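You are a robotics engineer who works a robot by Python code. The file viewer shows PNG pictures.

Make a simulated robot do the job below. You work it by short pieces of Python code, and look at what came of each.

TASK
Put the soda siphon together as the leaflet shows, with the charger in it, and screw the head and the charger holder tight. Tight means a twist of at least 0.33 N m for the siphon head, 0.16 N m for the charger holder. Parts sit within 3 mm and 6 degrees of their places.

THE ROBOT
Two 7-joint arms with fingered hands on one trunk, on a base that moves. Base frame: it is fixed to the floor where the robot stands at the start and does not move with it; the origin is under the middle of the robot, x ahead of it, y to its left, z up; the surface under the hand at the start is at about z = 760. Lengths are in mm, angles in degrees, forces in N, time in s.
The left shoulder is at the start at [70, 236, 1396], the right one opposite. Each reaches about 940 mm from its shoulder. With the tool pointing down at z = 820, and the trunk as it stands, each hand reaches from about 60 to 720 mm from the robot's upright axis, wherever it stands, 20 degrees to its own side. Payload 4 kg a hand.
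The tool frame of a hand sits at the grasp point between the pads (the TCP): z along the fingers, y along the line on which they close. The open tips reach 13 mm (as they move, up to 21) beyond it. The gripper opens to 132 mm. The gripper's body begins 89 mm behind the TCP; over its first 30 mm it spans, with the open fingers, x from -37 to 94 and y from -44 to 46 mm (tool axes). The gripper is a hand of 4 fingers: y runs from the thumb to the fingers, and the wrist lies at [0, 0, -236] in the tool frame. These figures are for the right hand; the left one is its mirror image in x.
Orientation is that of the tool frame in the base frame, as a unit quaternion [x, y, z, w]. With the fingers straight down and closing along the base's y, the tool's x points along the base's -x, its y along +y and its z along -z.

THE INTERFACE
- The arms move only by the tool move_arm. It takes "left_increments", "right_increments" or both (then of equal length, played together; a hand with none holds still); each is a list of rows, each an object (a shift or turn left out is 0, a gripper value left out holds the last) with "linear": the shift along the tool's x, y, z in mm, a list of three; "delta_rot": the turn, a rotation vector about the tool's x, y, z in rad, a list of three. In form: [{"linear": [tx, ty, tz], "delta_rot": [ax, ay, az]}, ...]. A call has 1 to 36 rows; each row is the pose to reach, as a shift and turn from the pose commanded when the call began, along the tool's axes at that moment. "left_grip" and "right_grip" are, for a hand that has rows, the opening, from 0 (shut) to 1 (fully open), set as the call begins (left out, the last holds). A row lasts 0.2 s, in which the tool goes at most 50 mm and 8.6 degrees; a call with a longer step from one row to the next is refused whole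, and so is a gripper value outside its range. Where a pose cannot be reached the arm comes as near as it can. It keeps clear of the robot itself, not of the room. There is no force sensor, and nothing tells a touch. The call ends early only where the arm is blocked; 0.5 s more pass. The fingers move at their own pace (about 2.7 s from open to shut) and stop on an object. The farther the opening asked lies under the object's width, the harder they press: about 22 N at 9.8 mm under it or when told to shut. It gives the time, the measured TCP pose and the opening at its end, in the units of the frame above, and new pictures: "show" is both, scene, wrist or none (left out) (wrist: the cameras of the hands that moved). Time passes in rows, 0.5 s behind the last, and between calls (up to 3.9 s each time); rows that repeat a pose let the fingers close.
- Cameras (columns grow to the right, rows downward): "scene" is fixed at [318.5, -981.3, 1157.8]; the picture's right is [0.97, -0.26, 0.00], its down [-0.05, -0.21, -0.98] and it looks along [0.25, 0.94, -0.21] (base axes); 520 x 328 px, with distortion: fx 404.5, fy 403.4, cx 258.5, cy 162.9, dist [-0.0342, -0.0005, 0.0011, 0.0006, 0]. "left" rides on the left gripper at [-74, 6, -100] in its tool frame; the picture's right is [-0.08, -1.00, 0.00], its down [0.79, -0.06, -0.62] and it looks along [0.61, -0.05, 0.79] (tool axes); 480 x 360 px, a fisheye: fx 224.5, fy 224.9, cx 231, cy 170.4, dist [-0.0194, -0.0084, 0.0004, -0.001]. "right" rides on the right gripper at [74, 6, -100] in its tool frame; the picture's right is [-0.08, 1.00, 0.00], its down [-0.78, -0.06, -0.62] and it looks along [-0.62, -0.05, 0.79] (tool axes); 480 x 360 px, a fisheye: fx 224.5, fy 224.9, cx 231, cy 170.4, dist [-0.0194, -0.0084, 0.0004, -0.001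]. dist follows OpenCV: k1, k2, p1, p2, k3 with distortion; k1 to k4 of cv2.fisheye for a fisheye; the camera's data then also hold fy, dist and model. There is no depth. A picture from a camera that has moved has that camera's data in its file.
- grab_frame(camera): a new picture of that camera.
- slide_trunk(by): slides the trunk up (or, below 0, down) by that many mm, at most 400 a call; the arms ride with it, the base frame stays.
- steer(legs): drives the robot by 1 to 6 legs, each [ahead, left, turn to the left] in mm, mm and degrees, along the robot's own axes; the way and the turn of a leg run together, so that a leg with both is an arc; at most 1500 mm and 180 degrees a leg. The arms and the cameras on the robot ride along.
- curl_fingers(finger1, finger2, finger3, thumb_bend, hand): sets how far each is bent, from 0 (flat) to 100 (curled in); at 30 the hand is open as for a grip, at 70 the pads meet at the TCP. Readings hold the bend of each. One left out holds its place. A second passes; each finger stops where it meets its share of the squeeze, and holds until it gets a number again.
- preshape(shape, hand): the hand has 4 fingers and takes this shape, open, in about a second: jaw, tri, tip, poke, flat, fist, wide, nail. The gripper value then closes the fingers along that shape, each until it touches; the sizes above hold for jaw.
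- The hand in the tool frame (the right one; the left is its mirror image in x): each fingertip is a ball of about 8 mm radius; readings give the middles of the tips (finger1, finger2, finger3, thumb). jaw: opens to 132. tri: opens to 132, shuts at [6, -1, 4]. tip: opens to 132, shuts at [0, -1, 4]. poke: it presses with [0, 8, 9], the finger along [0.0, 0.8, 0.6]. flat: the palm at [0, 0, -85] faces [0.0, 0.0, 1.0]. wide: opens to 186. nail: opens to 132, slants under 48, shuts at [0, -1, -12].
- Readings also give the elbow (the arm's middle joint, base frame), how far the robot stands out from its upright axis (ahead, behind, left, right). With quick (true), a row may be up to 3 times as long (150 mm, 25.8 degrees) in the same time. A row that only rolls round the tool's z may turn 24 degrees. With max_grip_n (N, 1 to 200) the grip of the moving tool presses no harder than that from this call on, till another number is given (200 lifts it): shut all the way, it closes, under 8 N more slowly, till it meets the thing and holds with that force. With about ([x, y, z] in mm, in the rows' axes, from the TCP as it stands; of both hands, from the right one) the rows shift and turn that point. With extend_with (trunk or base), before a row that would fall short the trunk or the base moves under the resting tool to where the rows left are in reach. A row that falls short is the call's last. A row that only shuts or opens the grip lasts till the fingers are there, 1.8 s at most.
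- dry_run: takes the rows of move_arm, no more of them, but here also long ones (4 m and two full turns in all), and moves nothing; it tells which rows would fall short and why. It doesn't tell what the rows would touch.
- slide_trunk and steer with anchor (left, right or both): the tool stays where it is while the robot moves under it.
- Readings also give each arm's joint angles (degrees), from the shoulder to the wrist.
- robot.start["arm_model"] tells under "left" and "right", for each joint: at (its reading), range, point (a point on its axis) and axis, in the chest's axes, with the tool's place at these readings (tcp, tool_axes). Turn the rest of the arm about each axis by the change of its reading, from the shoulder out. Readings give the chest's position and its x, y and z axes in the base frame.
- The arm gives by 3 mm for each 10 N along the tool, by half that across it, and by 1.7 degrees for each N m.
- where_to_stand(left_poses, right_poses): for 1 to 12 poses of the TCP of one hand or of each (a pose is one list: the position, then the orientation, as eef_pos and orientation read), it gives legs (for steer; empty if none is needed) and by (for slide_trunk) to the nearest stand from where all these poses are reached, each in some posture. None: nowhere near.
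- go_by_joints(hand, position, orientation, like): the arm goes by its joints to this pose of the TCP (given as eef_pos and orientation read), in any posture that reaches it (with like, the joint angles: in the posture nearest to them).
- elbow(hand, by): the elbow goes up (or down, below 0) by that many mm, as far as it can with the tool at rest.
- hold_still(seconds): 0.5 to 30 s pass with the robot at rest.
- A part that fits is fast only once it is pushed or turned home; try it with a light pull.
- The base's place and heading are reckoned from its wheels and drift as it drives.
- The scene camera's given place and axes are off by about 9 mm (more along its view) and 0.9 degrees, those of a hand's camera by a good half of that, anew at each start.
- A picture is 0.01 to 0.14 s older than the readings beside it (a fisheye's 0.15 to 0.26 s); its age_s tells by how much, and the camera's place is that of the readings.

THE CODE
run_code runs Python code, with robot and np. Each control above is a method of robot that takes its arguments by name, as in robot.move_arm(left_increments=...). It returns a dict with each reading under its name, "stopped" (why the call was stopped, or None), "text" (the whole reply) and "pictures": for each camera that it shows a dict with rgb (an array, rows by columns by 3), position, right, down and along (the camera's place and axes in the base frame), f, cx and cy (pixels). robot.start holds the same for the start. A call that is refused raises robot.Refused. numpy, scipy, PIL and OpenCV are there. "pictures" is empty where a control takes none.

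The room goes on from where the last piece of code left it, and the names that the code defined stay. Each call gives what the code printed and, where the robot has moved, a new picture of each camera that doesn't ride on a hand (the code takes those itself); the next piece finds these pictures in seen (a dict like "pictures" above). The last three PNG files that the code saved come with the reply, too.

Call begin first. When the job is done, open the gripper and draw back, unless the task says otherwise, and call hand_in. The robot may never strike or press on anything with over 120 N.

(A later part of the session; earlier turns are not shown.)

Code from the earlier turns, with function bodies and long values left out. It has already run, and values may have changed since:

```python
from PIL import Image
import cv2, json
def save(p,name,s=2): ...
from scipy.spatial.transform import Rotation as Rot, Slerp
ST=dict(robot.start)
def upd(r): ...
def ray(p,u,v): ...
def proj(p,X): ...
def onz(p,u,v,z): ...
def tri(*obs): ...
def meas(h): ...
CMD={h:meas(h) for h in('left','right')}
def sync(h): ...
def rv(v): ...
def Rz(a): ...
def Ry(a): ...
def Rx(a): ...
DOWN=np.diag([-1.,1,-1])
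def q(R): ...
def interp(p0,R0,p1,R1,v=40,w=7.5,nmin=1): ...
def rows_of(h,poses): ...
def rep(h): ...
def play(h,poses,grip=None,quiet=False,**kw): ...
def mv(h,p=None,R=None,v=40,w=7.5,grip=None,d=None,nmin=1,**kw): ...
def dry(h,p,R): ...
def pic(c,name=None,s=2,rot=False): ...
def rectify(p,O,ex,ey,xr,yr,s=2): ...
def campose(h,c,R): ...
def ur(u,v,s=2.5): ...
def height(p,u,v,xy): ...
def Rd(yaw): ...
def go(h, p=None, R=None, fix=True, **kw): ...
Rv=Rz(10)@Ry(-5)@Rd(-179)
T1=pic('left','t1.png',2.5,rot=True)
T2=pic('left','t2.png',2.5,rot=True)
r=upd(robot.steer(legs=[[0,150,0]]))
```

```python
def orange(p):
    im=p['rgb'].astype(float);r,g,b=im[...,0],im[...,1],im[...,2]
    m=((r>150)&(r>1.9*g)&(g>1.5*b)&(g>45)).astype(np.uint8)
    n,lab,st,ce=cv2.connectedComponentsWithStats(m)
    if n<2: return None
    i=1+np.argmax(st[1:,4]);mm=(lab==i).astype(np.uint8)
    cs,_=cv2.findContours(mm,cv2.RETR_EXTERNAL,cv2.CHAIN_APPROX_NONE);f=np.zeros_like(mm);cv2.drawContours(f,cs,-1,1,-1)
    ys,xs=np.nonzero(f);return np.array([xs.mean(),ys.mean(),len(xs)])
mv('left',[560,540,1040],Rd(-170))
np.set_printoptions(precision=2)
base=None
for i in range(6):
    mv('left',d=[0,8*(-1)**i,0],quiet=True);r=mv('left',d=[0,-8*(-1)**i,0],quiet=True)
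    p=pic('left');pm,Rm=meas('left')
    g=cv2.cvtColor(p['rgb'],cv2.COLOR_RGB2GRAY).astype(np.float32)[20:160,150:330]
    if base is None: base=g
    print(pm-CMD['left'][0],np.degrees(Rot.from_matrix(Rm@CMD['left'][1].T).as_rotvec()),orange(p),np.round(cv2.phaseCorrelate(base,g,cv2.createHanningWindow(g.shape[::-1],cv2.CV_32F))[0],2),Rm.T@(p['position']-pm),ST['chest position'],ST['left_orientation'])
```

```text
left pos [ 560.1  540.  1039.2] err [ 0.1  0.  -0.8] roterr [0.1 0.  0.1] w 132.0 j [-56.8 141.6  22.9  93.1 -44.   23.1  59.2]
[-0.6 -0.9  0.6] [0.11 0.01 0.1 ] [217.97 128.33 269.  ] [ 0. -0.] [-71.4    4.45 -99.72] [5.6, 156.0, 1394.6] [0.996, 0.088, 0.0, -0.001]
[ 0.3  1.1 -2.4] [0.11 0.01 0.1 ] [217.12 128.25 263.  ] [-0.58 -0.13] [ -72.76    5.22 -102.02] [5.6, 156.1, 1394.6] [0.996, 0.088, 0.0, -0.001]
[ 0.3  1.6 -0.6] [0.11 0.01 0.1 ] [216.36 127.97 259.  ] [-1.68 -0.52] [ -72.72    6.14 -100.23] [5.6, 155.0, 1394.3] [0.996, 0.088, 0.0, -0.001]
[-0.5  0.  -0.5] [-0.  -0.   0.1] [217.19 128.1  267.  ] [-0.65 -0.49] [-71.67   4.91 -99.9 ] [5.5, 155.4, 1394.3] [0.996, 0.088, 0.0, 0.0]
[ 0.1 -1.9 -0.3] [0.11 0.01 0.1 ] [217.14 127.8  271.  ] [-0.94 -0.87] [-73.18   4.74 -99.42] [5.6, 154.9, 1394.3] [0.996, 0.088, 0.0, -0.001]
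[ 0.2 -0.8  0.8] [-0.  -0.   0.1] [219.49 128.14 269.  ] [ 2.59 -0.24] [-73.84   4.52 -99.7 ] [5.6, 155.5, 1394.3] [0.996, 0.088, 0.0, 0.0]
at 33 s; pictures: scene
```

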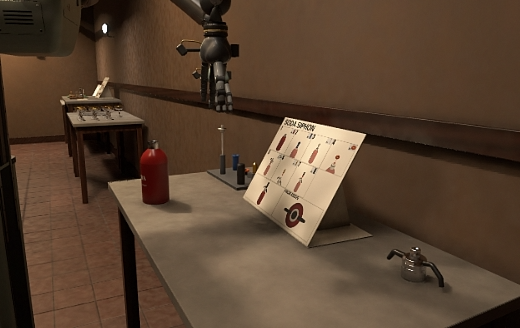

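```python
def hold(t=0.5): return upd(robot.hold_still(seconds=t))
def camR(p): return np.stack([p['right'],p['down'],p['along']],1)
R00=None
def log(tag):
    global R00
    p=pic('left');pm,Rm=meas('left')
    if R00 is None:R00=camR(p)
    g=cv2.cvtColor(p['rgb'],cv2.COLOR_RGB2GRAY).astype(np.float32)[20:160,150:330]
    o=orange(p)
    print(tag,ST['clock'],pm-CMD['left'][0],'cam',p['position'],np.degrees(Rot.from_matrix(camR(p)@R00.T).as_rotvec()),o[:2],'pred',proj(p,[667.5,542.8,790])[0],p['age_s'])
for i in range(4):
    mv('left',d=[0,8*(-1)**i,0],quiet=True);r=mv('left',d=[0,-8*(-1)**i,0],quiet=True)
    log('mv')
    for k in range(3):
        hold(1);log('  h')
```

```text
mv 34.1 [-0.5 -1.   0.2] cam [ 489.2  522.2 1139.2] [-0. -0.  0.] [216.94 127.32] pred [216.74 127.22] 0.252
  h 35.1 [-0.4 -0.5  0.2] cam [ 489.2  522.6 1139.2] [-0.04 -0.03  0.04] [217.75 128.07] pred [216.58 127.07] 0.222
  h 36.1 [-0.4 -0.6  0.2] cam [ 489.2  522.6 1139.2] [-0.03 -0.03  0.04] [217.59 127.87] pred [216.56 127.08] 0.225
  h 37.1 [-0.4 -0.6  0.2] cam [ 489.2  522.6 1139.2] [-0.03 -0.03  0.03] [217.49 127.83] pred [216.59 127.08] 0.227
mv 38.2 [ 0.  -1.  -1.4] cam [ 489.2  521.2 1139.1] [-0.09 -0.05  0.12] [219.42 128.6 ] pred [217.43 127.25] 0.247
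  h 39.2 [ 0.1 -1.4 -1.2] cam [ 489.3  520.7 1139.3] [-0.05 -0.06  0.13] [218.14 128.34] pred [217.58 127.12] 0.25
  h 40.2 [ 0.1 -1.4 -1.2] cam [ 489.3  520.7 1139.3] [-0.05 -0.05  0.13] [218.04 128.23] pred [217.58 127.15] 0.253
  h 41.2 [ 0.1 -1.4 -1.2] cam [ 489.3  520.7 1139.3] [-0.06 -0.05  0.13] [218.13 128.35] pred [217.6  127.15] 0.222
mv 43.9 [-0.7 -1.7 -1.8] cam [ 489.   522.  1138.9] [0.03 0.04 0.16] [218.35 128.12] pred [216.39 127.52] 0.23
  h 44.9 [-0.6 -1.6 -1.7] cam [ 489.1  522.1 1138.9] [0.03 0.03 0.16] [218.05 128.41] pred [216.36 127.39] 0.233
  h 45.9 [-0.6 -1.6 -1.7] cam [ 489.1  522.1 1138.9] [0.04 0.03 0.15] [218.04 128.46] pred [216.34 127.4 ] 0.236
  h 46.9 [-0.6 -1.6 -1.7] cam [ 489.   522.1 1138.9] [0.04 0.03 0.16] [218.04 128.43] pred [216.31 127.45] 0.238
mv 48.2 [-1.4  0.1 -0.7] cam [ 488.1  523.4 1139. ] [0.03 0.01 0.15] [217.33 128.27] pred [215.55 127.67] 0.242
  h 49.2 [-1.3 -0.1 -0.6] cam [ 488.2  523.1 1139.1] [0.04 0.02 0.15] [217.16 128.27] pred [215.67 127.64] 0.245
  h 50.2 [-1.3 -0.1 -0.6] cam [ 488.2  523.1 1139.1] [0.04 0.02 0.15] [217.11 128.29] pred [215.69 127.64] 0.248
  h 51.2 [-1.3 -0.1 -0.6] cam [ 488.2  523.1 1139.1] [0.04 0.02 0.15] [217.21 128.3 ] pred [215.69 127.64] 0.25
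at 51 s; pictures: scene
```

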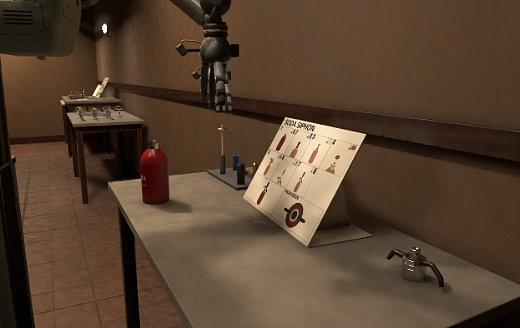

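```python
def snap(h,name=None,s=2.5,rot=False,t=1.0):
    if t: hold(t)
    p=pic(h,name,s,rot);p['cmd']=(CMD[h][0].copy(),CMD[h][1].copy());p['meas']=meas(h);p['hand']=h
    return p
r=upd(robot.slide_trunk(by=-100));print(rep('left'),rep('right'))
for h in('left','right'): CMD[h]=(CMD[h][0]+[0,0,-100],CMD[h][1])
```

```text
left pos [559.2 539.7 939.6] err [  -0.8   -0.3 -100.4] roterr [ 0.12 -0.1   0.1 ] w 132.0 j [-56.7 141.5  22.8  93.1 -44.   23.   59.1] right pos [ 479.9   49.7 1001.2] err [  0.4  -1.8 -99.4] roterr [ 0.11 -0.11  0.  ] w 131.9 j [ 111.7   25.6 -114.   111.4  -69.6   12.7   83.9]
at 53 s; pictures: scene
```

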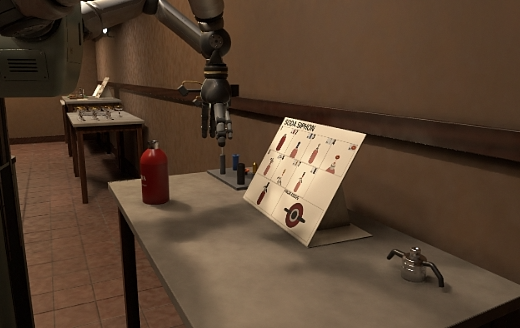

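```python
V=[snap('left','v0.png',rot=True)]
mv('left',d=[0,0,90],v=25);mv('right',d=[0,-100,100])
V.append(snap('left','v1.png',rot=True))
```

```text
left pos [ 560.3  542.5 1029.1] err [ 0.3  2.5 -0.9] roterr [ 0.12 -0.1  -0.02] w 132.0 j [-46.5 140.2  25.3  94.6 -54.3  29.   55.7]
right pos [ 476.5  -51.6 1102.6] err [-3.  -3.1  2. ] roterr [ 0.23 -0.23  0.23] w 131.9 j [ 131.    38.6 -121.6  116.2  -72.3   25.8   72.7]
at 57 s; pictures: scene, v0.png, v1.png
```

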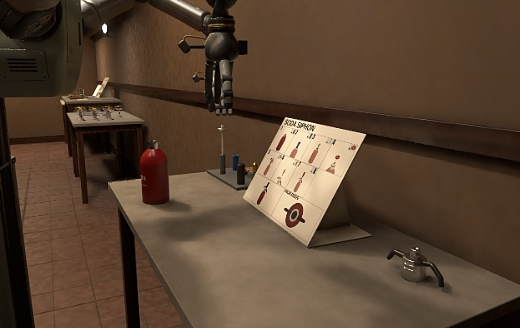

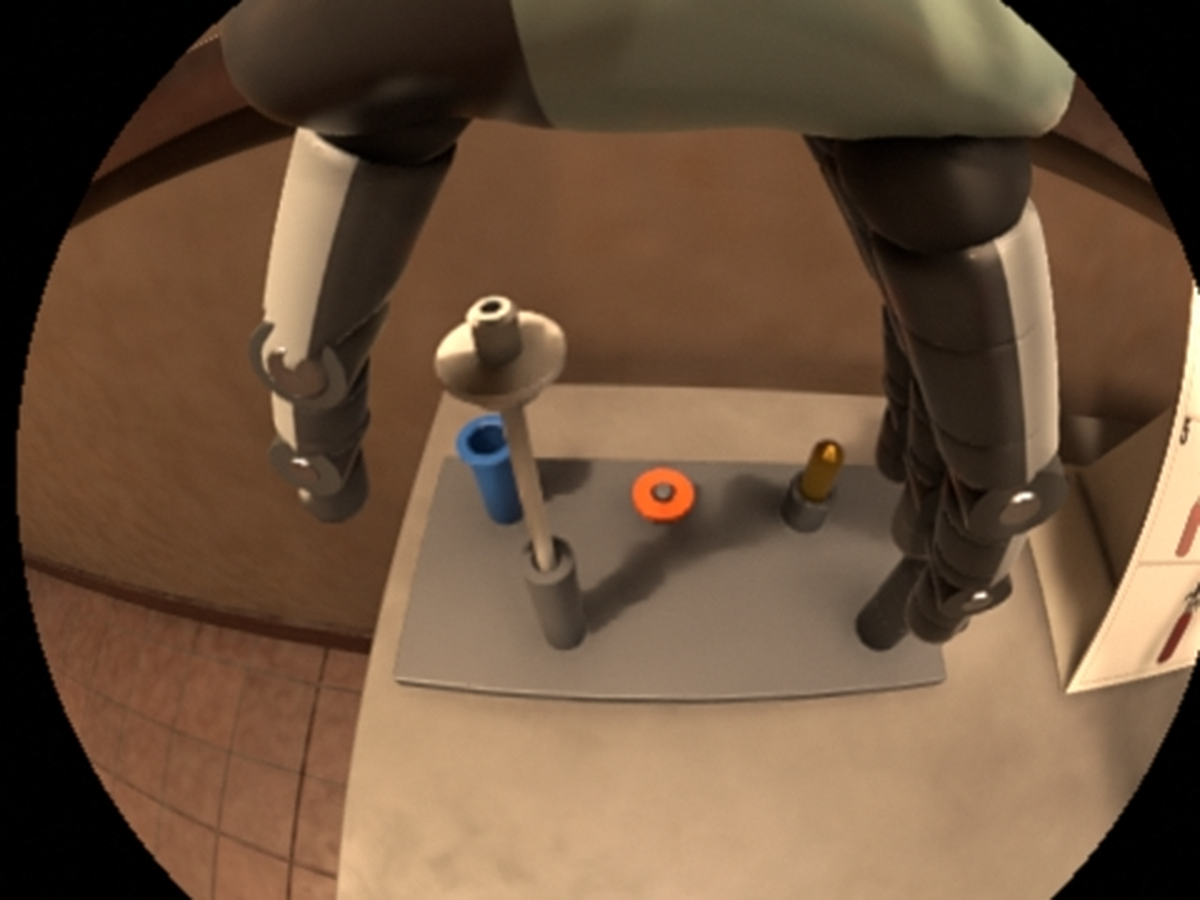

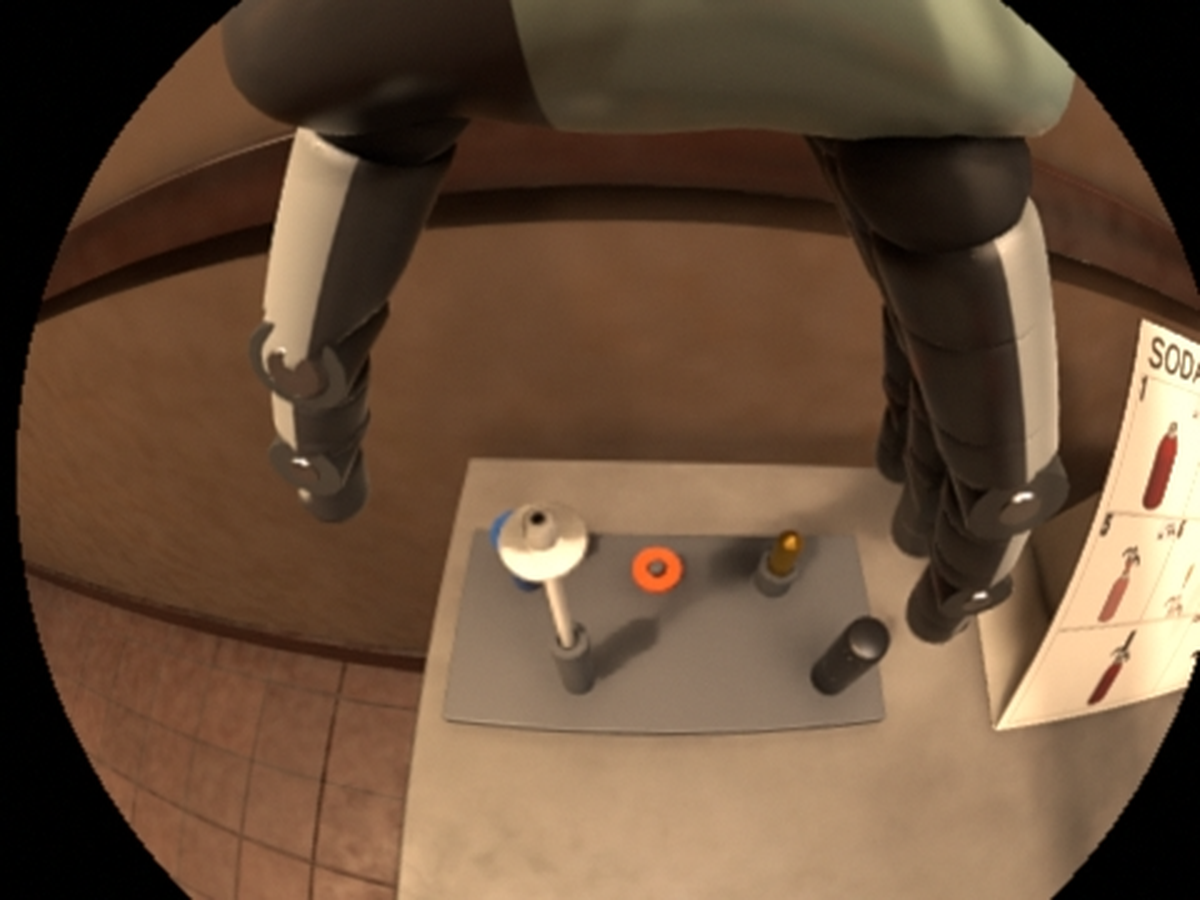

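```python
def turn(h,a,p=None,w=20,v=40,**kw):
    p0,R0=CMD[h];p=p0 if p is None else np.array(p,float)
    pure=np.linalg.norm(p-p0)<1e-6 and abs(abs(R0[2,2])-1)<1e-4
    n=int(max(np.ceil(abs(a)/(w if pure else min(w,8))),np.ceil(np.linalg.norm(p-p0)/v),1))
    return play(h,[(p0+(p-p0)*i/n,Rz(a*i/n)@R0) for i in range(1,n+1)],**kw)
turn('left',80,[600,560,1020]);V.append(snap('left','v0.png'))
turn('left',-160,[620,520,1020]);V.append(snap('left','v1.png'))
turn('left',-90,[600,560,1020]);V.append(snap('left','v2.png'))
```

```text
left pos [ 598.6  560.2 1020.2] err [-1.4  0.2  0.2] roterr [0.08 0.08 0.  ] w 132.0 j [-57.7 138.7  37.7  80.5 -64.5  27.9 124.8]
left pos [ 619.6  519.8 1020.1] err [-0.4 -0.2  0.1] roterr [0.16 0.03 0.04] w 132.0 j [-57.5 146.5  33.5  79.1 -58.1  32.6 -28.3]
left pos [ 600.3  559.7 1021.7] err [ 0.3 -0.3  1.7] roterr [ 0.13 -0.09 -0.08] w 132.0 j [ -52.   144.6   23.8   83.2  -51.4   34.2 -117.9]
at 70 s; pictures: scene, v0.png, v1.png, v2.png
```

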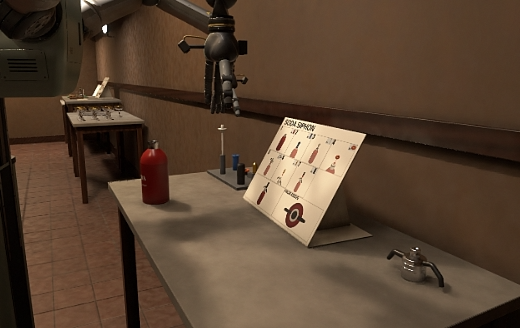

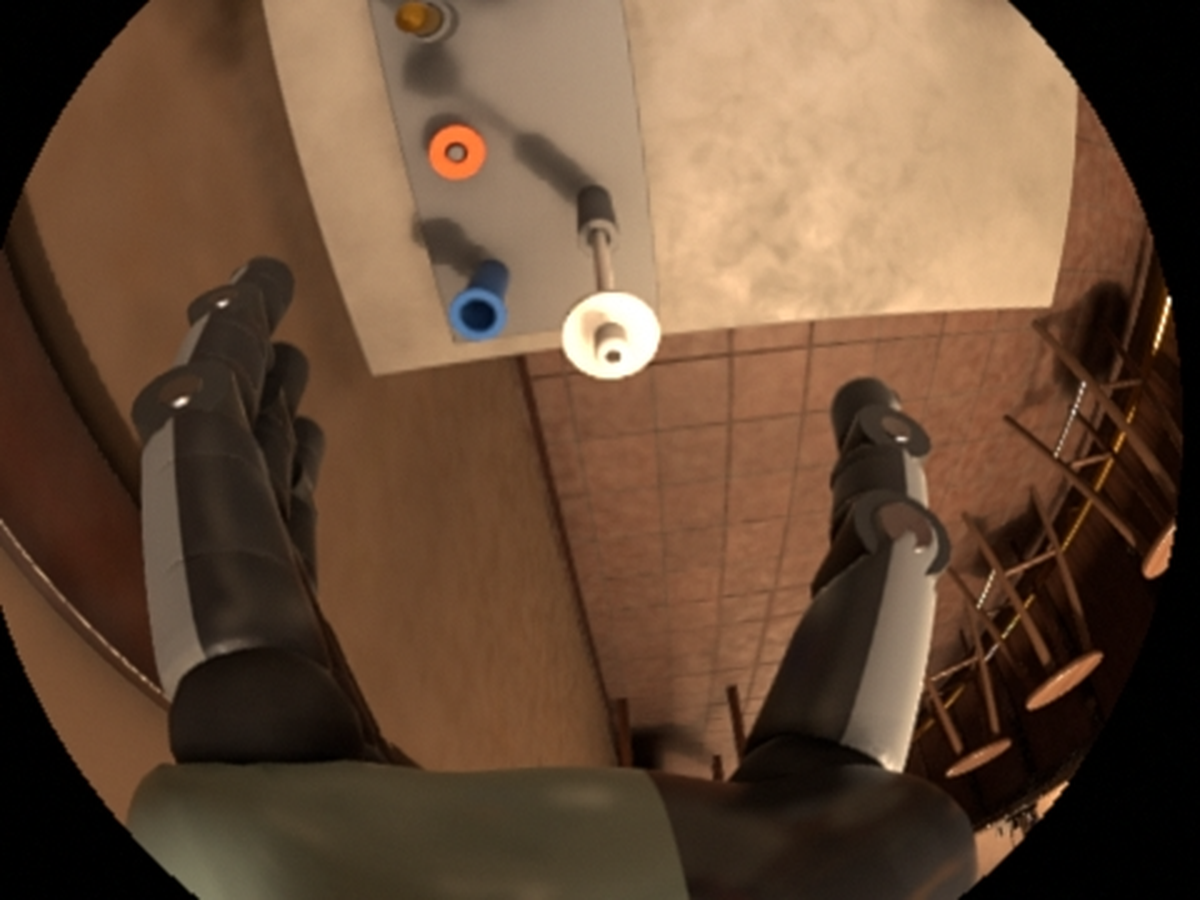

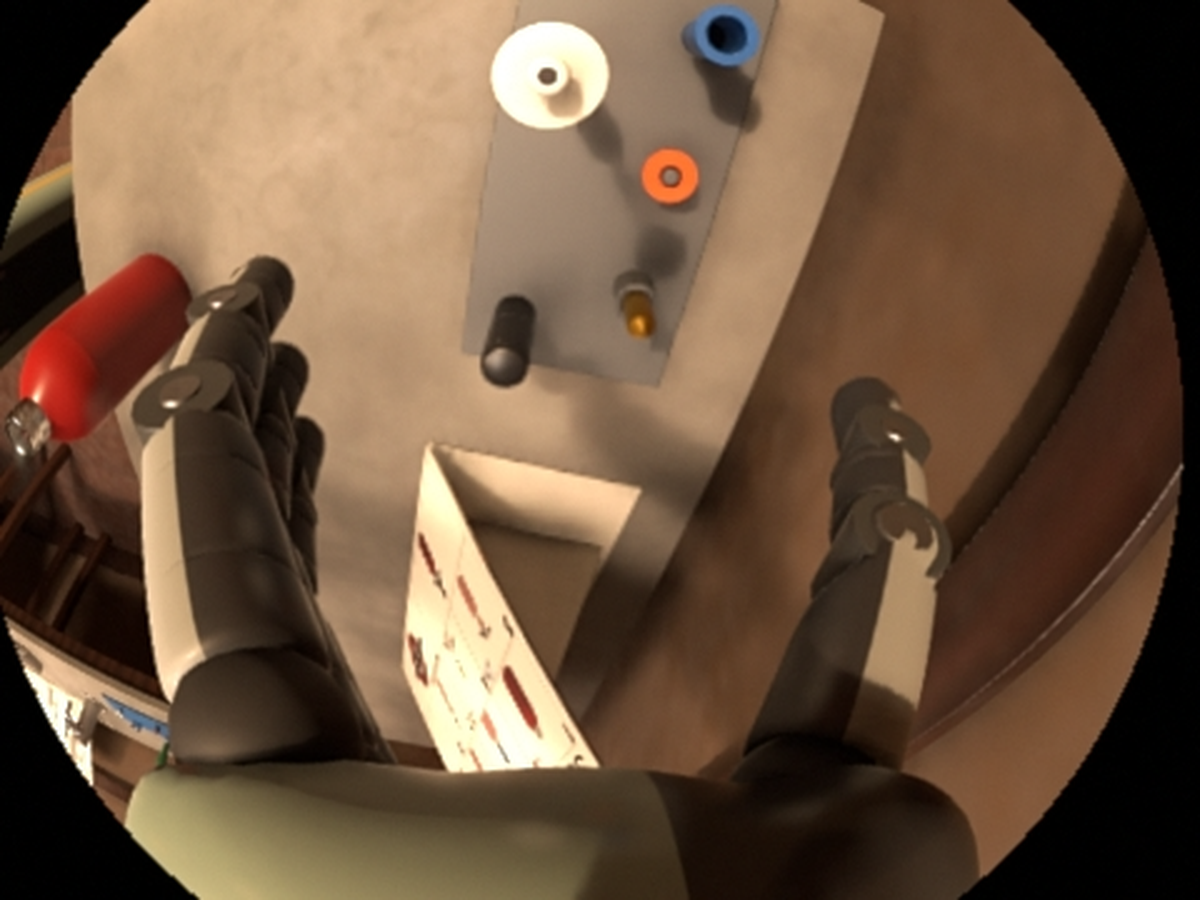

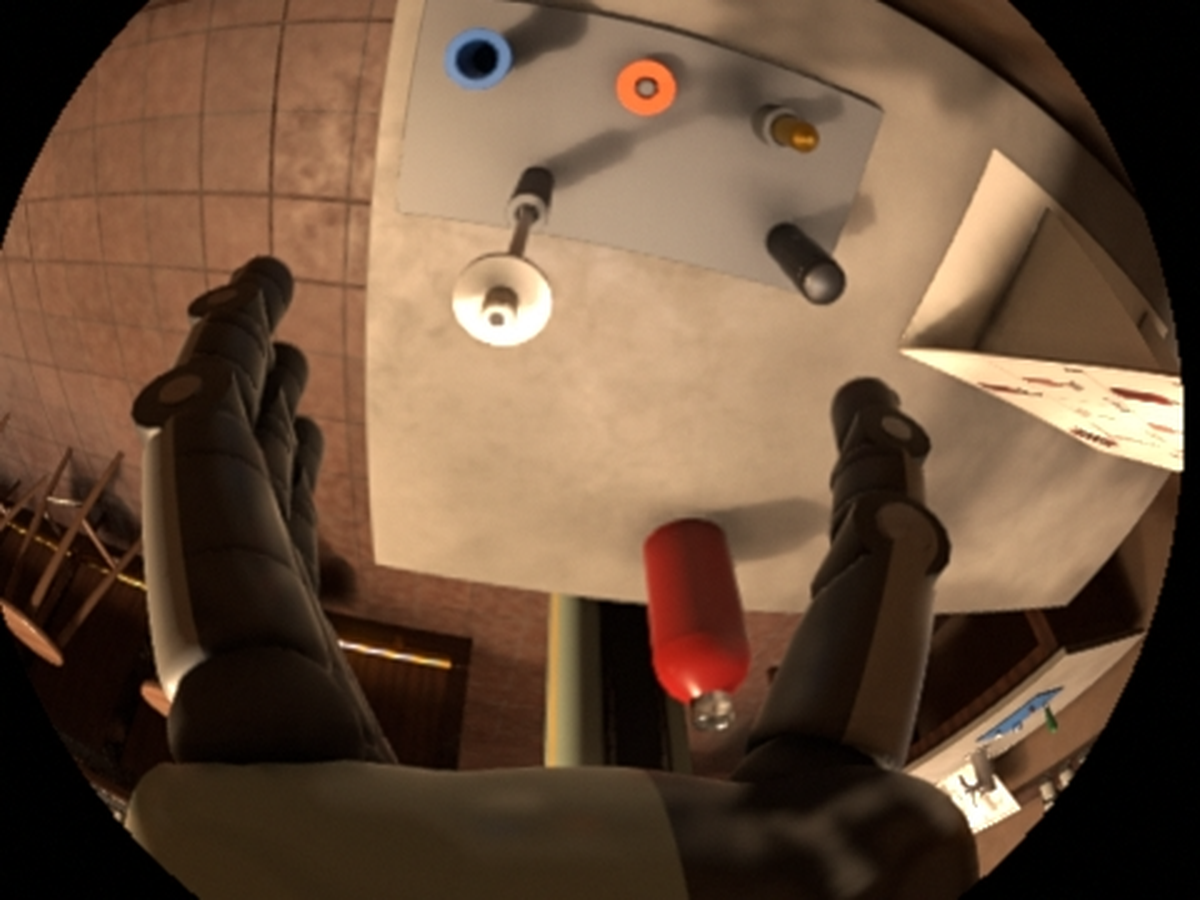

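```python
from scipy.optimize import least_squares
def un(u,v,s=2.5): return ((u+.5)/s-.5,(v+.5)/s-.5)
def ur(u,v,s=2.5): a,b=un(u,v,s); return (479-a,359-b)
CAL={'left':np.zeros(6),'right':np.zeros(6)}
def cor(p,c=None):
    c=CAL[p['hand']] if c is None else c
    Rc=camR(p);U,_,Vt=np.linalg.svd(Rc);Rc=U@Vt
    o=dict(p);o['position']=p['position']+Rc@c[:3];Rn=Rc@rv(np.radians(c[3:6]))
    o['right'],o['down'],o['along']=Rn.T;return o
obsL=[
 (0,ur,dict(tube=(492,307),gask=(663,492),blue=(486,439),FL=(396,680),FR=(945,680),leaf=(1067,693),sock=(549,556))),
 (1,ur,dict(tube=(538,518),gask=(657,568),FL=(445,718),FR=(885,718),leaf=(997,729),tBL=(469,459))),
 (2,un,dict(tube=(613,356),gask=(457,152),blue=(478,315),tBL=(373,376),tFL=(1052,305),sock=(598,234))),
 (3,un,dict(tube=(547,75),gask=(670,176),blue=(728,36),tBL=(884,14),FR=(463,352),BR=(659,385),leaf=(430,443),leafB=(641,489))),
 (4,un,dict(tube=(496,319),gask=(646,87),blue=(479,58),FL=(398,211),BR=(883,110),leaf=(900,349),leafB=(995,149),tFL=(376,563),sock=(527,209))),
]
def bundle(Vs,obs,hand,pri=(4,0.6),pn=(0.5,0.08),sig=0.5):
    names=sorted({k for _,_,d in obs for k in d})
    X0=[tri(*[(Vs[i],*f(*d[k])) for i,f,d in obs if k in d])[0] for k in names]
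    nv=len(obs)
    def res(x):
        c=x[:6];dv=x[6:6+6*nv].reshape(nv,6);X=x[6+6*nv:].reshape(-1,3);r=[c[:3]/pri[0],c[3:]/pri[1],(dv[:,:3]/pn[0]).ravel(),(dv[:,3:]/pn[1]).ravel()]
        for n,(i,f,d) in enumerate(obs):
            pc=cor(Vs[i],c+dv[n])
            for k in d: r.append((proj(pc,X[names.index(k)])[0]-f(*d[k]))/sig)
        return np.concatenate(r)
    s=least_squares(res,np.concatenate([np.zeros(6+6*nv),np.ravel(X0)]),loss='soft_l1')
    cov=np.linalg.inv(s.jac.T@s.jac);sd=np.sqrt(np.diag(cov))
    print('cal',s.x[:6],'sd',sd[:6],'rms px',np.sqrt(np.mean((res(s.x)[6+6*nv:]*sig)**2)));print(s.x[6:6+6*nv].reshape(nv,6))
    X=dict(zip(names,s.x[6+6*nv:].reshape(-1,3)))
    for k,e in zip(names,sd[6+6*nv:].reshape(-1,3)):print(k,X[k],e)
    return s.x[:6],X
CAL['left'],XL=bundle(V,obsL,'left')
```

```text
cal [0.59 1.97 1.5  0.4  0.23 0.  ] sd [0.71 2.87 3.59 0.16 0.3  0.37] rms px 0.308758299052671
[[-0.41  0.06  0.17 -0.01 -0.02  0.  ]
 [ 0.67  0.08 -0.19  0.01  0.03  0.02]
 [-0.03 -0.17  0.06  0.03 -0.02 -0.01]
 [-0.04  0.12 -0.21  0.    0.01  0.  ]
 [-0.01 -0.06  0.19 -0.02 -0.01 -0.01]]
BR [744.13 401.22 765.73] [3.18 4.47 9.61]
FL [531.91 657.98 767.77] [1.17 1.48 5.69]
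FR [598.48 368.5  767.27] [1.8  2.33 6.18]
blue [648.99 635.64 832.51] [1.02 1.09 5.16]
gask [668.59 548.26 790.58] [0.96 0.8  5.46]
leaf [599.43 264.14 760.05] [2.47 3.3  6.  ]
leafB [789.49 291.95 755.65] [ 5.09  8.25 11.21]
sock [586.8  580.09 846.28] [0.74 0.71 5.12]
tBL [746.89 729.93 759.3 ] [3.45 3.6  7.87]
tFL [142.69 594.42 755.2 ] [11.55  4.1  10.04]
tube [584.64 580.25 966.25] [0.47 0.46 4.63]
at 70 s; pictures: none, as the robot has not moved
```

```python
turn('left',90,[540,560,1040]);turn('left',80)
Ra=Rz(10)@Ry(-40)@Rd(180)
print(dry('left',[520,500,960],Ra))
```

```text
left pos [ 539.9  558.9 1040. ] err [-0.1 -1.1  0. ] roterr [-0.   -0.    0.11] w 132.0 j [-48.9 129.9  37.8  95.6 -69.   22.8 -31.4]
left pos [ 540.6  559.8 1039.7] err [ 0.6 -0.2 -0.3] roterr [-0.01  0.11  0.1 ] w 132.0 j [-49.7 129.7  38.6  95.1 -69.6  22.8  48.1]
every row is in reach
left fingertips at the last pose, as now bent (base frame): [[518.0, 424.0, 941.0], [536.0, 427.0, 956.0], [553.0, 431.0, 970.0], [509.0, 575.0, 957.0]]
at 74 s; pictures: scene
```

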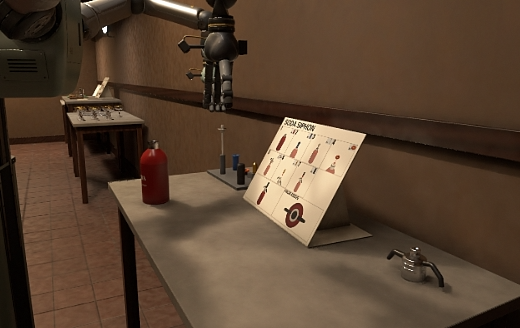

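```python
mv('left',[490,520,1040],Ra);mv('left',[500,520,950],Ra);V.append(snap('left','v0.png',rot=True))
mv('left',[490,560,1040])
Rb=Rz(10)@Rx(-35)@Ry(-10)@Rd(180)
print(Rb[:,2]);print(dry('left',[560,640,1040],Rb))
mv('left',[560,640,1040],Rb);V.append(snap('left','v1.png',rot=True))
```

```text
left pos [ 489.   518.8 1040.3] err [-1.  -1.2  0.3] roterr [ 0.16  0.09 -0.05] w 132.0 j [-37.7 102.2  32.8 140.5 -61.9 -34.9  62.6]
left pos [499.  520.3 948. ] err [-1.   0.3 -2. ] roterr [ 0.07 -0.14 -0.09] w 132.0 j [-53.3 106.4  25.  133.4 -35.1 -45.8  47.8]
left pos [ 489.4  561.1 1038.9] err [-0.6  1.1 -1.1] roterr [-0.15 -0.16 -0.17] w 132.0 j [-28.7  87.   29.9 137.1 -66.9 -33.   47.8]
[ 0.27 -0.53 -0.81]
every row is in reach
left fingertips at the last pose, as now bent (base frame): [[549.0, 571.0, 1075.0], [571.0, 577.0, 1078.0], [593.0, 584.0, 1081.0], [550.0, 699.0, 993.0]]
left pos [ 559.3  639.9 1038.1] err [-0.7 -0.1 -1.9] roterr [-0.12  0.05  0.22] w 132.0 j [-44.3 109.5  26.5  80.1 -46.4  45.8  32.2]
at 82 s; pictures: scene, v0.png, v1.png
```

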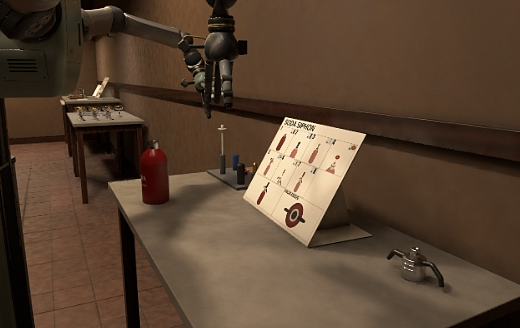

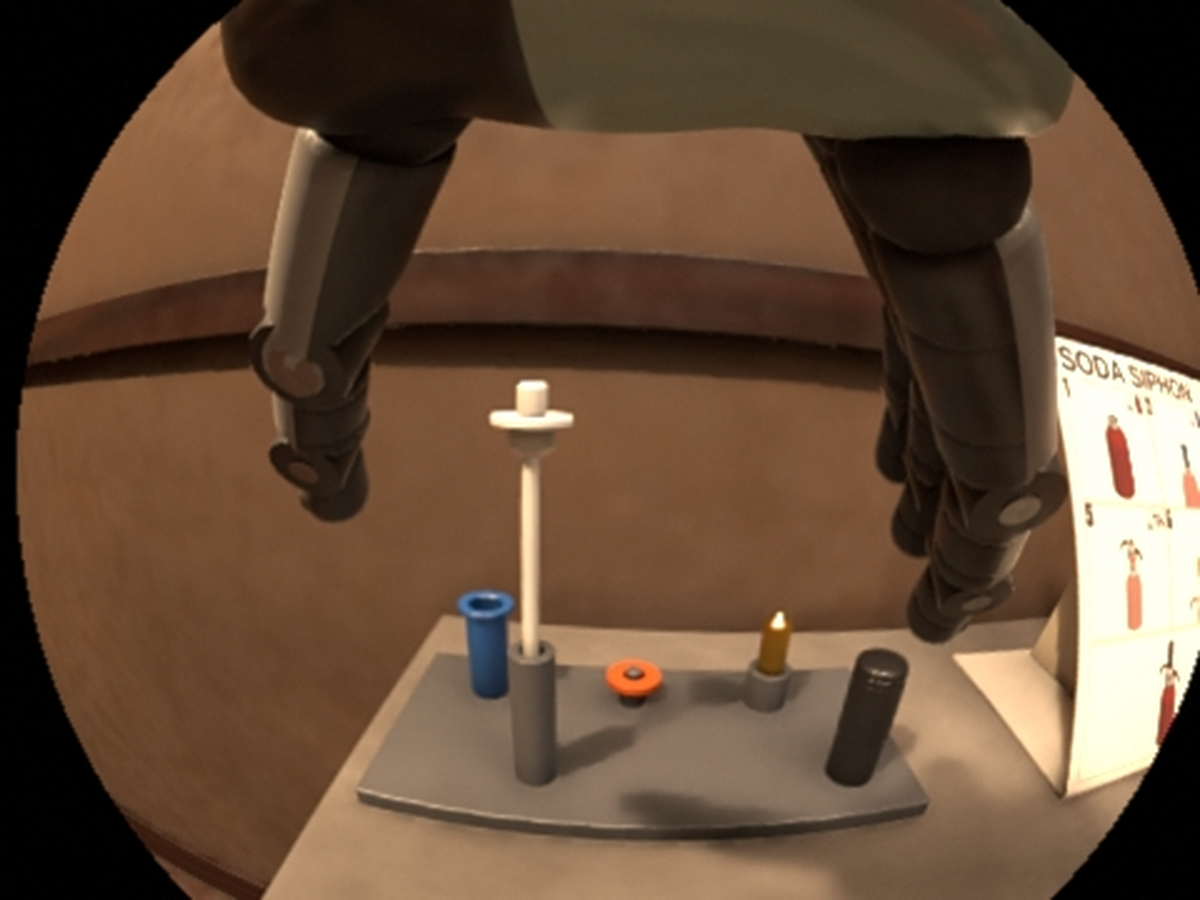

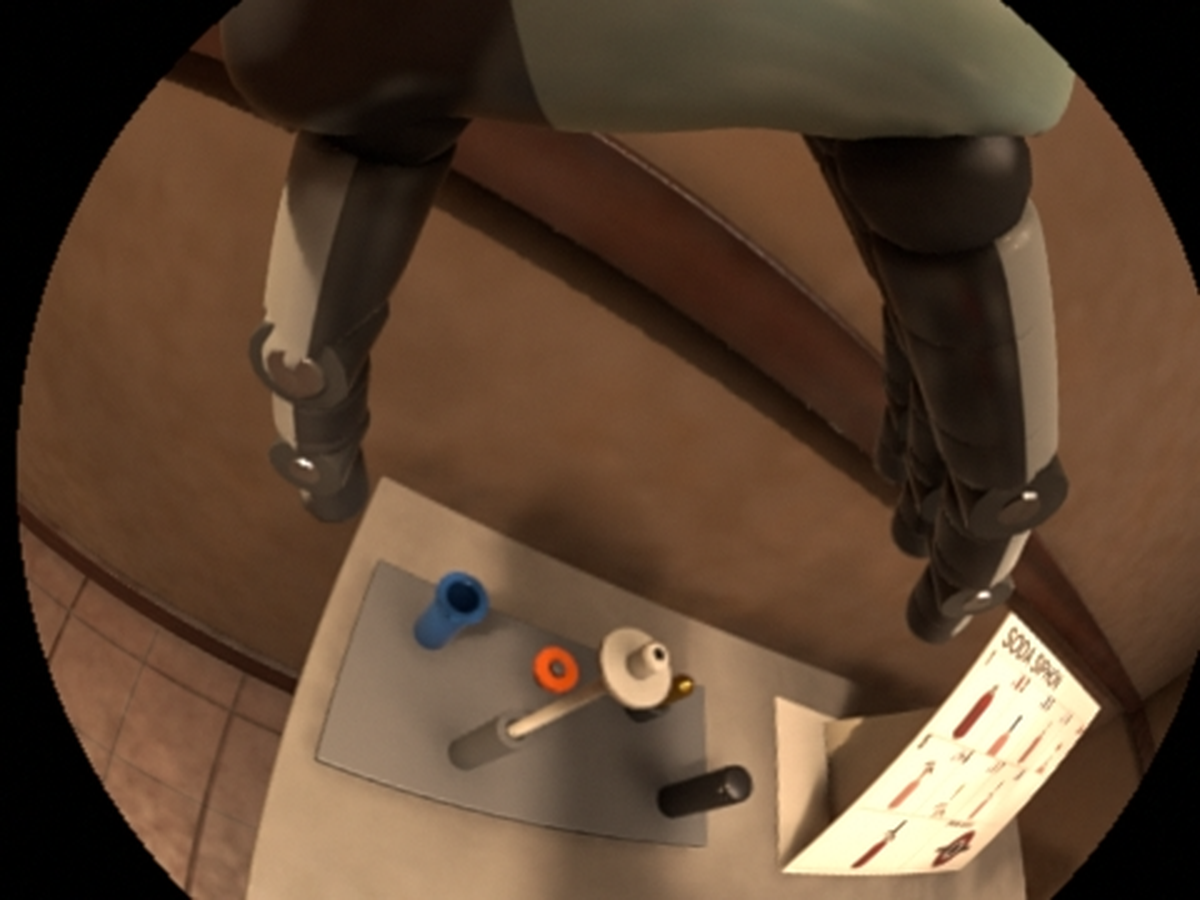

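```python
obsL+=[(5,ur,dict(tube=(532,383),gask=(634,674),blue=(486,603),FL=(358,790),FR=(927,802),leaf=(1064,796),leafB=(953,655),tBL=(442,616),sock=(531,652))),
       (6,ur,dict(tube=(658,655),gask=(557,668),blue=(464,597),FL=(316,759),FR=(705,845),leaf=(782,872),leafB=(775,697),tBL=(383,477)))]
CAL['left'],XL=bundle(V,obsL,'left')
def circ(c,r,ax=(0,0,1),n=48):
    ax=np.array(ax,float);ax/=np.linalg.norm(ax);e1=np.cross(ax,[1,0,0.1]);e1/=np.linalg.norm(e1);e2=np.cross(ax,e1)
    t=np.linspace(0,2*np.pi,n+1);return np.array(c,float)+r*(np.outer(np.cos(t),e1)+np.outer(np.sin(t),e2))
def look(p,target,half=50,px=600,curves=(),up=(0,0,1),gain=1.0,dots=True):
    # virtual pinhole view toward target; half = half width (mm) at the target
    pc=cor(p) if 'hand' in p else p
    o=pc['position'];d=np.array(target,float)-o;D=np.linalg.norm(d);d/=D
    ex=np.cross(d,up);ex/=np.linalg.norm(ex);ey=np.cross(d,ex);s=px/(2*half)
    im=rectify(pc,target,ex,ey,(-half,half),(-half,half),s)[:px,:px]
    im=np.ascontiguousarray((255*np.clip(im/255.*gain,0,1)**0.8).astype(np.uint8))
    for i,C in enumerate(curves):
        C=np.atleast_2d(C)-o;t=D/(C@d);uv=np.stack([(C@ex*t+half)*s,(C@ey*t+half)*s],1)
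        col=[(0,255,0),(0,255,255),(255,0,255),(255,255,0)][i%4]
        for a in uv: cv2.circle(im,(int(a[0]*4),int(a[1]*4)),5 if len(uv)>1 else 10,col,-1,cv2.LINE_AA,2)
    global LASTV
    LASTV=dict(o=o,target=np.array(target,float),ex=ex,ey=ey,s=s,half=half)
    return im
def tile(ims,name,cols=None):
    cols=cols or len(ims);ims=list(ims)
    while len(ims)%cols: ims.append(np.zeros_like(ims[0]))
    Image.fromarray(np.vstack([np.hstack(ims[i:i+cols]) for i in range(0,len(ims),cols)])).save(name)
def at(p,z): return np.array([p[0],p[1],z])
b=XL['blue'];tb=XL['tube'];g=XL['gask']
cb=[circ(b,16),circ(at(b,768),12),circ(b,10)]
ct=[circ(tb,5.5),circ(tb-[0,0,13],16),circ(tb-[0,0,25],9)]
cg=[circ(g,16),circ(g-[0,0,5],16)]
tile([look(V[5],b-[0,0,30],50,500,cb),look(V[5],tb-[0,0,15],30,500,ct),look(V[5],g,30,500,cg),look(V[4],b,30,500,cb,up=(1,0,0)),look(V[0],tb-[0,0,15],30,500,ct),look(V[2],g,30,500,cg)],'m.png',3)
```

```text
cal [ 0.53  3.96 -1.8   0.32  0.26 -0.01] sd [0.49 1.04 1.69 0.11 0.14 0.15] rms px 0.32506648173533964
[[-0.37  0.08  0.52 -0.05 -0.01 -0.01]
 [ 0.68  0.12  0.03 -0.01  0.04  0.02]
 [-0.18 -0.12  0.05  0.04 -0.04 -0.01]
 [ 0.12  0.12 -0.06  0.    0.02  0.01]
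 [-0.03 -0.18  0.21 -0.01 -0.02  0.  ]
 [ 0.18  0.46 -0.75 -0.02  0.03  0.01]
 [-0.2  -0.4  -0.2   0.05 -0.01 -0.02]]
BR [743.82 402.2  771.42] [2.69 4.06 7.43]
FL [532.25 658.04 772.36] [0.77 1.03 1.74]
FR [598.69 369.88 772.62] [1.03 1.58 1.97]
blue [649.22 635.34 836.7 ] [0.71 0.79 1.41]
gask [668.92 548.32 794.46] [0.81 0.53 1.57]
leaf [599.39 266.71 766.3 ] [1.21 2.54 2.11]
leafB [787.48 296.29 764.72] [2.08 2.42 2.34]
sock [586.85 580.47 849.64] [0.69 0.61 1.34]
tBL [747.52 729.99 762.18] [1.76 1.63 2.33]
tFL [142.89 594.35 759.44] [10.98  2.34  8.05]
tube [584.81 580.46 969.63] [0.38 0.4  1.31]
at 82 s; pictures: m.png
```

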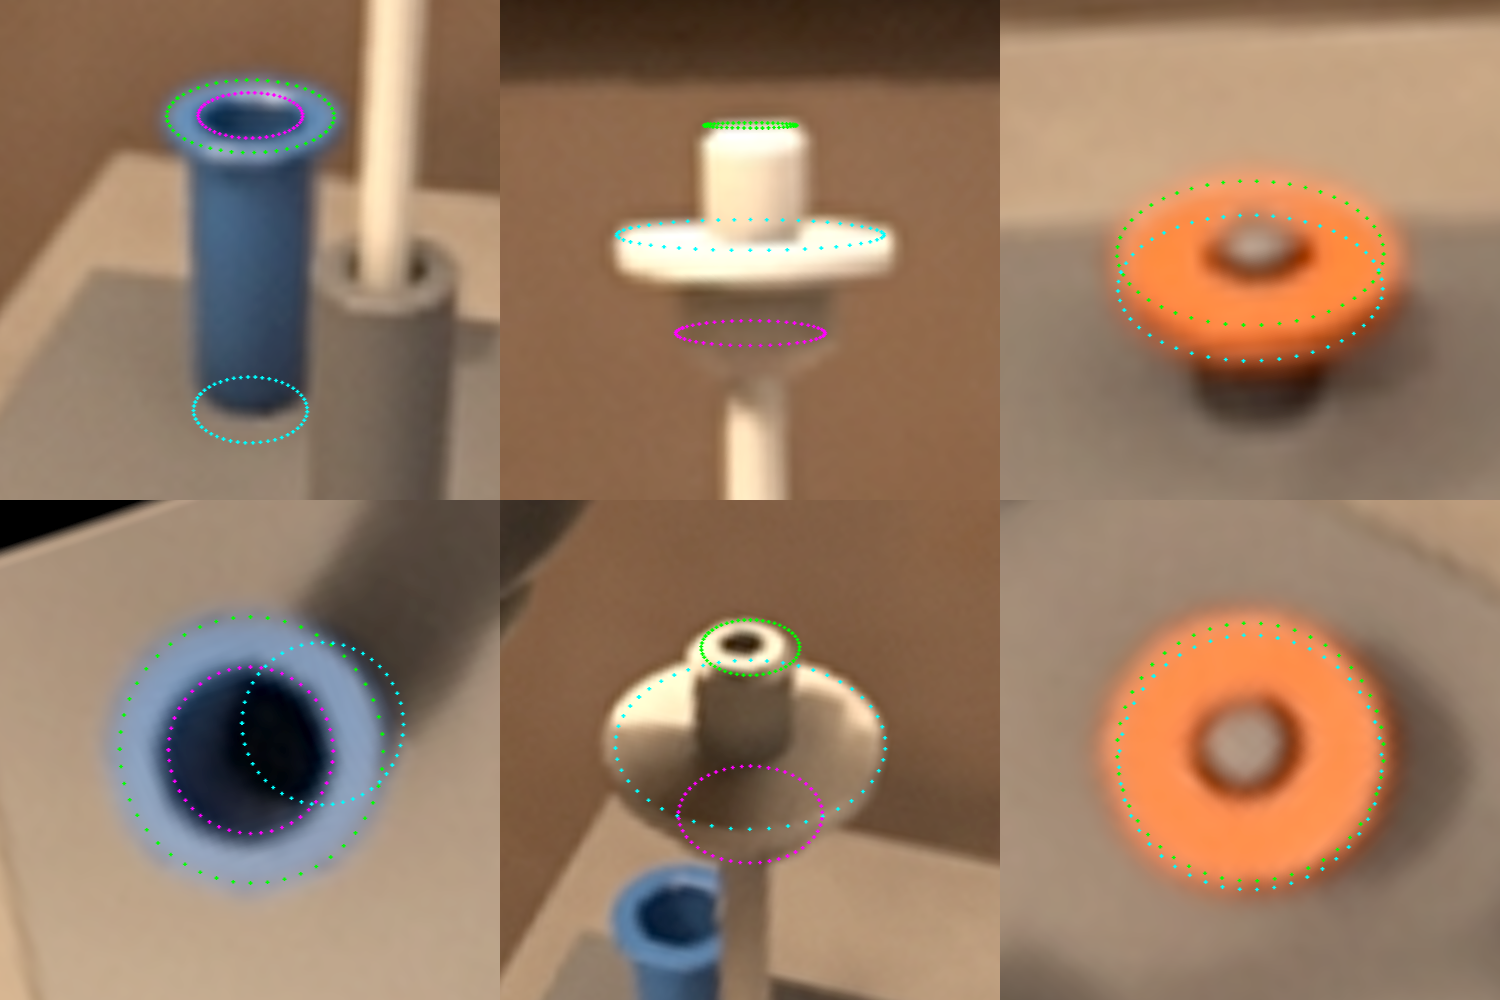

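```python
mv('left',[500,520,1060],Rd(-170))
def dryp(h,way):
    ps=[];p0,R0=CMD[h]
    for p,R in way:
        ps+=interp(p0,R0,np.array(p,float),R,80,25);p0,R0=ps[-1]
    t=robot.dry_run(**{h+'_increments':rows_of(h,ps)})['text'];return f'{len(ps)} rows: '+'\n'.join(l for l in t.split('\n') if 'fingertips at' not in l)
for yaw in(-170,-260,-310):
    print(yaw,dryp('left',[([317,316,1160],Rd(yaw)),([317,316,960],Rd(yaw))]))
    print(yaw,dryp('left',[([649,635,1000],Rd(yaw)),([649,635,820],Rd(yaw))]))
for yaw in(-170,-260):
    print(robot.where_to_stand(left_poses=[[317,316,1160]+q(Rd(yaw)),[317,316,960]+q(Rd(yaw)),[649,635,820]+q(Rd(yaw)),[669,548,790]+q(Rd(yaw))])['text'])
```

```text
left pos [ 499.3  520.2 1060.3] err [-0.7  0.2  0.3] roterr [ 0.01 -0.11 -0.02] w 132.0 j [-39.6 130.8  32.3 108.9 -65.4  23.5  59.1]
-170 7 rows: left hand would fall short: row 5, 6, 7 (row 5: joint 4, 5 at its end (1 is at the shoulder); short by 65.0 mm and 0.0 degrees; another posture of the arm reaches the last pose; with extend_with the robot looks for a place from which the rows are in reach)
-170 6 rows: left hand would fall short: row 4, 5, 6 (row 4: joint 1, 2 at its end (1 is at the shoulder); short by 50.0 mm and 0.0 degrees; another posture of the arm reaches the last pose; with extend_with the robot looks for a place from which the rows are in reach)
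-260 7 rows: left hand would fall short: row 5, 6, 7 (row 5: joint 4 at its end (1 is at the shoulder); short by 63.0 mm and 0.0 degrees; another posture of the arm reaches the last pose; with extend_with the robot looks for a place from which the rows are in reach)
-260 7 rows: left hand would fall short: row 5, 6, 7 (row 5: joint 1, 2 at its end (1 is at the shoulder); short by 50.0 mm and 0.0 degrees; another posture of the arm reaches the last pose; with extend_with the robot looks for a place from which the rows are in reach)
-310 9 rows: left hand would fall short: row 7, 8, 9 (row 7: joint 4, 5 at its end (1 is at the shoulder); short by 66.0 mm and 0.0 degrees; another posture of the arm reaches the last pose; with extend_with the robot looks for a place from which the rows are in reach)
-310 9 rows: left hand would fall short: row 7, 8, 9 (row 7: joint 1, 2 at its end (1 is at the shoulder); short by 50.0 mm and 0.0 degrees; another posture of the arm reaches the last pose; with extend_with the robot looks for a place from which the rows are in reach)
legs: [[75.0, 75.0, 0.0]]
by: -300.0
legs: [[75.0, 0.0, 0.0]]
by: -300.0
at 84 s; pictures: scene
```

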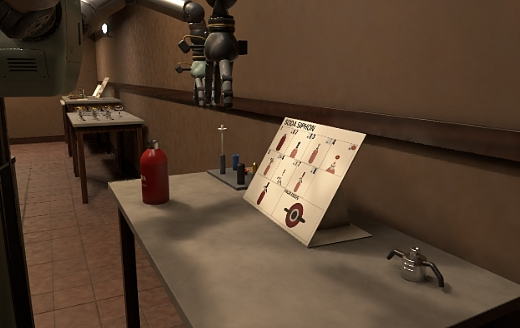

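```python
AM=robot.start['arm_model']
def fk(h,j,full=False):
    m=AM[h];R=np.eye(3);t=np.zeros(3);pts=[]
    for i in range(7):
        pt=np.array(m['point'][i]);pts.append(R@pt+t)
        Ri=rv(np.array(m['axis'][i])/np.linalg.norm(m['axis'][i])*np.radians(j[i]-m['at'][i]))
        t=t+R@(pt-Ri@pt);R=R@Ri
    p=R@np.array(m['tcp'])+t;Rt=R@np.array(m['tool_axes']).T
    return (p,Rt,np.array(pts)) if full else (p,Rt)
def chest(): return np.array(ST['chest position']),np.array(ST['chest axes']).T
for h in('left','right'):
    c,Rc=chest();p,R=fk(h,ST[h+'_joint angles']);print(Rc@p+c,meas(h)[0],np.degrees(Rot.from_matrix(Rc@R@meas(h)[1].T).as_rotvec()))
def iks(h,p,R,c,head=0,n=25,seed=0,j0=None):
    rg=np.array(AM[h]['range']);Rc=Rz(head);pl=Rc.T@(np.array(p,float)-c);Rl=Rc.T@R;out=[];rs=np.random.RandomState(seed)
    mid=rg.mean(1);hw=(rg[:,1]-rg[:,0])/2
    def f(j):
        a,b=fk(h,j);return np.concatenate([a-pl,300*Rot.from_matrix(b@Rl.T).as_rotvec(),1.0*((j-mid)/hw)**4])
    for k in range(n):
        s=least_squares(f,j0 if (j0 is not None and k==0) else rs.uniform(rg[:,0],rg[:,1]),bounds=(rg[:,0]-1e-6,rg[:,1]+1e-6),max_nfev=60)
        if np.linalg.norm(s.fun[:6])<2 and not any(np.abs(s.x-o).max()<15 for o in out): out.append(s.x)
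    return out
np.set_printoptions(precision=1)
for nm,p,c in [('blue',[649,635,820],[40,156,1246]),('blue up',[649,635,1000],[40,156,1246]),('bot',[317,316,970],[-150,156,1296]),('bot hi',[317,316,1160],[-150,156,1296])]:
    for j in iks('left',p,Rd(-260),np.array(c,float),n=10): print(nm,j,'elbow',fk('left',j,1)[2][3]+c)
```

```text
[ 495.93  515.86 1062.28] [ 499.3  520.2 1060.3] [ 0.14 -0.16 -0.  ]
[ 474.58  -54.56 1102.55] [ 478.3  -50.5 1101.7] [ 0.16 -0.19  0.02]
blue [  40.2   18.6    2.8   57.7   51.3 -105.9  125.4] elbow [ 343.1  500.4 1017.1]
blue [  88.2   43.  -116.2   50.5  -67.5   16.2  -69. ] elbow [ 379.2  604.  1225.9]
blue [ 89.9   6.3 120.5  51.6  65.4  18.4  38. ] elbow [ 448.7  453.1 1231.8]
blue [  44.    15.7   35.7   52.9  -62.7 -106.1 -144.4] elbow [ 354.3  500.1 1028.9]
blue up [-56.2 143.   24.7  66.6 -59.3  40.9 -54.6] elbow [ 359.   586.  1383.3]
blue up [114.5   5.3 126.4  64.8  64.6  38.1  29.2] elbow [ 426.5  444.6 1373.4]
blue up [ 116.1   42.1 -135.5   60.2  -75.8   30.1  -65.8] elbow [ 360.9  603.9 1348. ]
bot [ 111.3   33.  -121.   114.5  -65.5    8.7   -1.4] elbow [ 207.3  553.9 1394.2]
bot hi [-46.  147.   64.1 112.8 -75.9  33.4  -4.4] elbow [ 145.9  552.7 1501.5]
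bot hi [ 139.8   30.5 -123.8  113.8  -68.2   36.1   -2.5] elbow [ 130.9  541.3 1525.3]
at 84 s; pictures: none, as the robot has not moved
```

```python
mv('left',[430,640,1130],Rd(-200))
for j in iks('left',[430,640,1130],Rd(-240),chest()[0],n=12): print(j)
r=upd(robot.go_by_joints(hand='left',position=[430,640,1130],orientation=q(Rd(-240)),like=[125,40,-120,100,-70,30,-10]));print(r['stopped'])
CMD['left']=(np.array([430,640,1130.]),Rd(-240));print(rep('left'),ST['left_elbow'])
def trunk(by):
    r=upd(robot.slide_trunk(by=by))
    for h in('left','right'): CMD[h]=(CMD[h][0]+[0,0,by],CMD[h][1])
    print(r['stopped'],ST['chest position']);print(rep('left'));print(rep('right'))
trunk(-50)
print(dryp('left',[([649,635,1030],Rd(-240)),([649,635,815],Rd(-240))]))
```

```text
left pos [ 429.   637.6 1133.8] err [-1.  -2.4  3.8] roterr [-0.2  0.   0.1] w 132.0 j [ -8.7 128.5   3.3 109.3 -68.6  33.   10.4]
[-10.6 130.8   1.1 108.5 -64.1  34.  -29.2]
[135.5  -6.7 115.5 109.5  56.2  36.5  16.6]
None
left pos [ 431.2  639.3 1129.9] err [ 1.2 -0.7 -0.1] roterr [-0.   0.2 -0. ] w 132.0 j [ -8.9 130.3   1.  109.4 -65.3  33.7 -29. ] [138.4, 653.5, 1514.8]
None [4.1, 156.2, 1245.2]
left pos [ 429.8  640.2 1080.1] err [-0.2  0.2  0.1] roterr [-0.   0.2 -0. ] w 132.0 j [ -9.1 130.    1.4 109.2 -65.8  33.6 -29.2]
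right pos [ 476.3  -50.4 1052.9] err [-3.2 -1.9  2.3] roterr [ 0.1 -0.2  0.1] w 131.9 j [ 131.    38.4 -121.7  116.   -72.3   25.8   72.7]
6 rows: left hand would fall short: row 3, 5, 6 (row 3: joint 1, 2 at its end (1 is at the shoulder); short by 4.0 mm and 0.0 degrees; another posture of the arm reaches the last pose; with extend_with the robot looks for a place from which the rows are in reach)
at 88 s; pictures: scene
```

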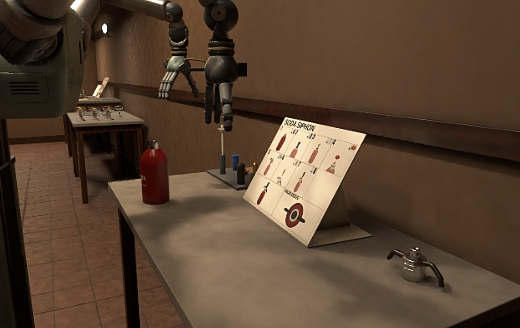

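```python
for p in ([400,800,1000],[450,760,980],[350,760,960]):
    for j in iks('left',p,Rd(-240),chest()[0],n=6,j0=[116,42,-135,70,-75,30,-40]): print(p,j)
```

```text
[400, 800, 1000] [-15.2 123.4 -16.7  88.9 -56.1  32.9 -51.4]
[450, 760, 980] [ 136.1   73.5 -143.    80.7  -84.    13.1  -57.9]
[450, 760, 980] [-27.9 123.8  -2.9  87.6 -55.9  31.  -45. ]
[350, 760, 960] [ -1.1 120.3 -29.  104.2 -54.   22.7 -46.2]
at 88 s; pictures: none, as the robot has not moved
```

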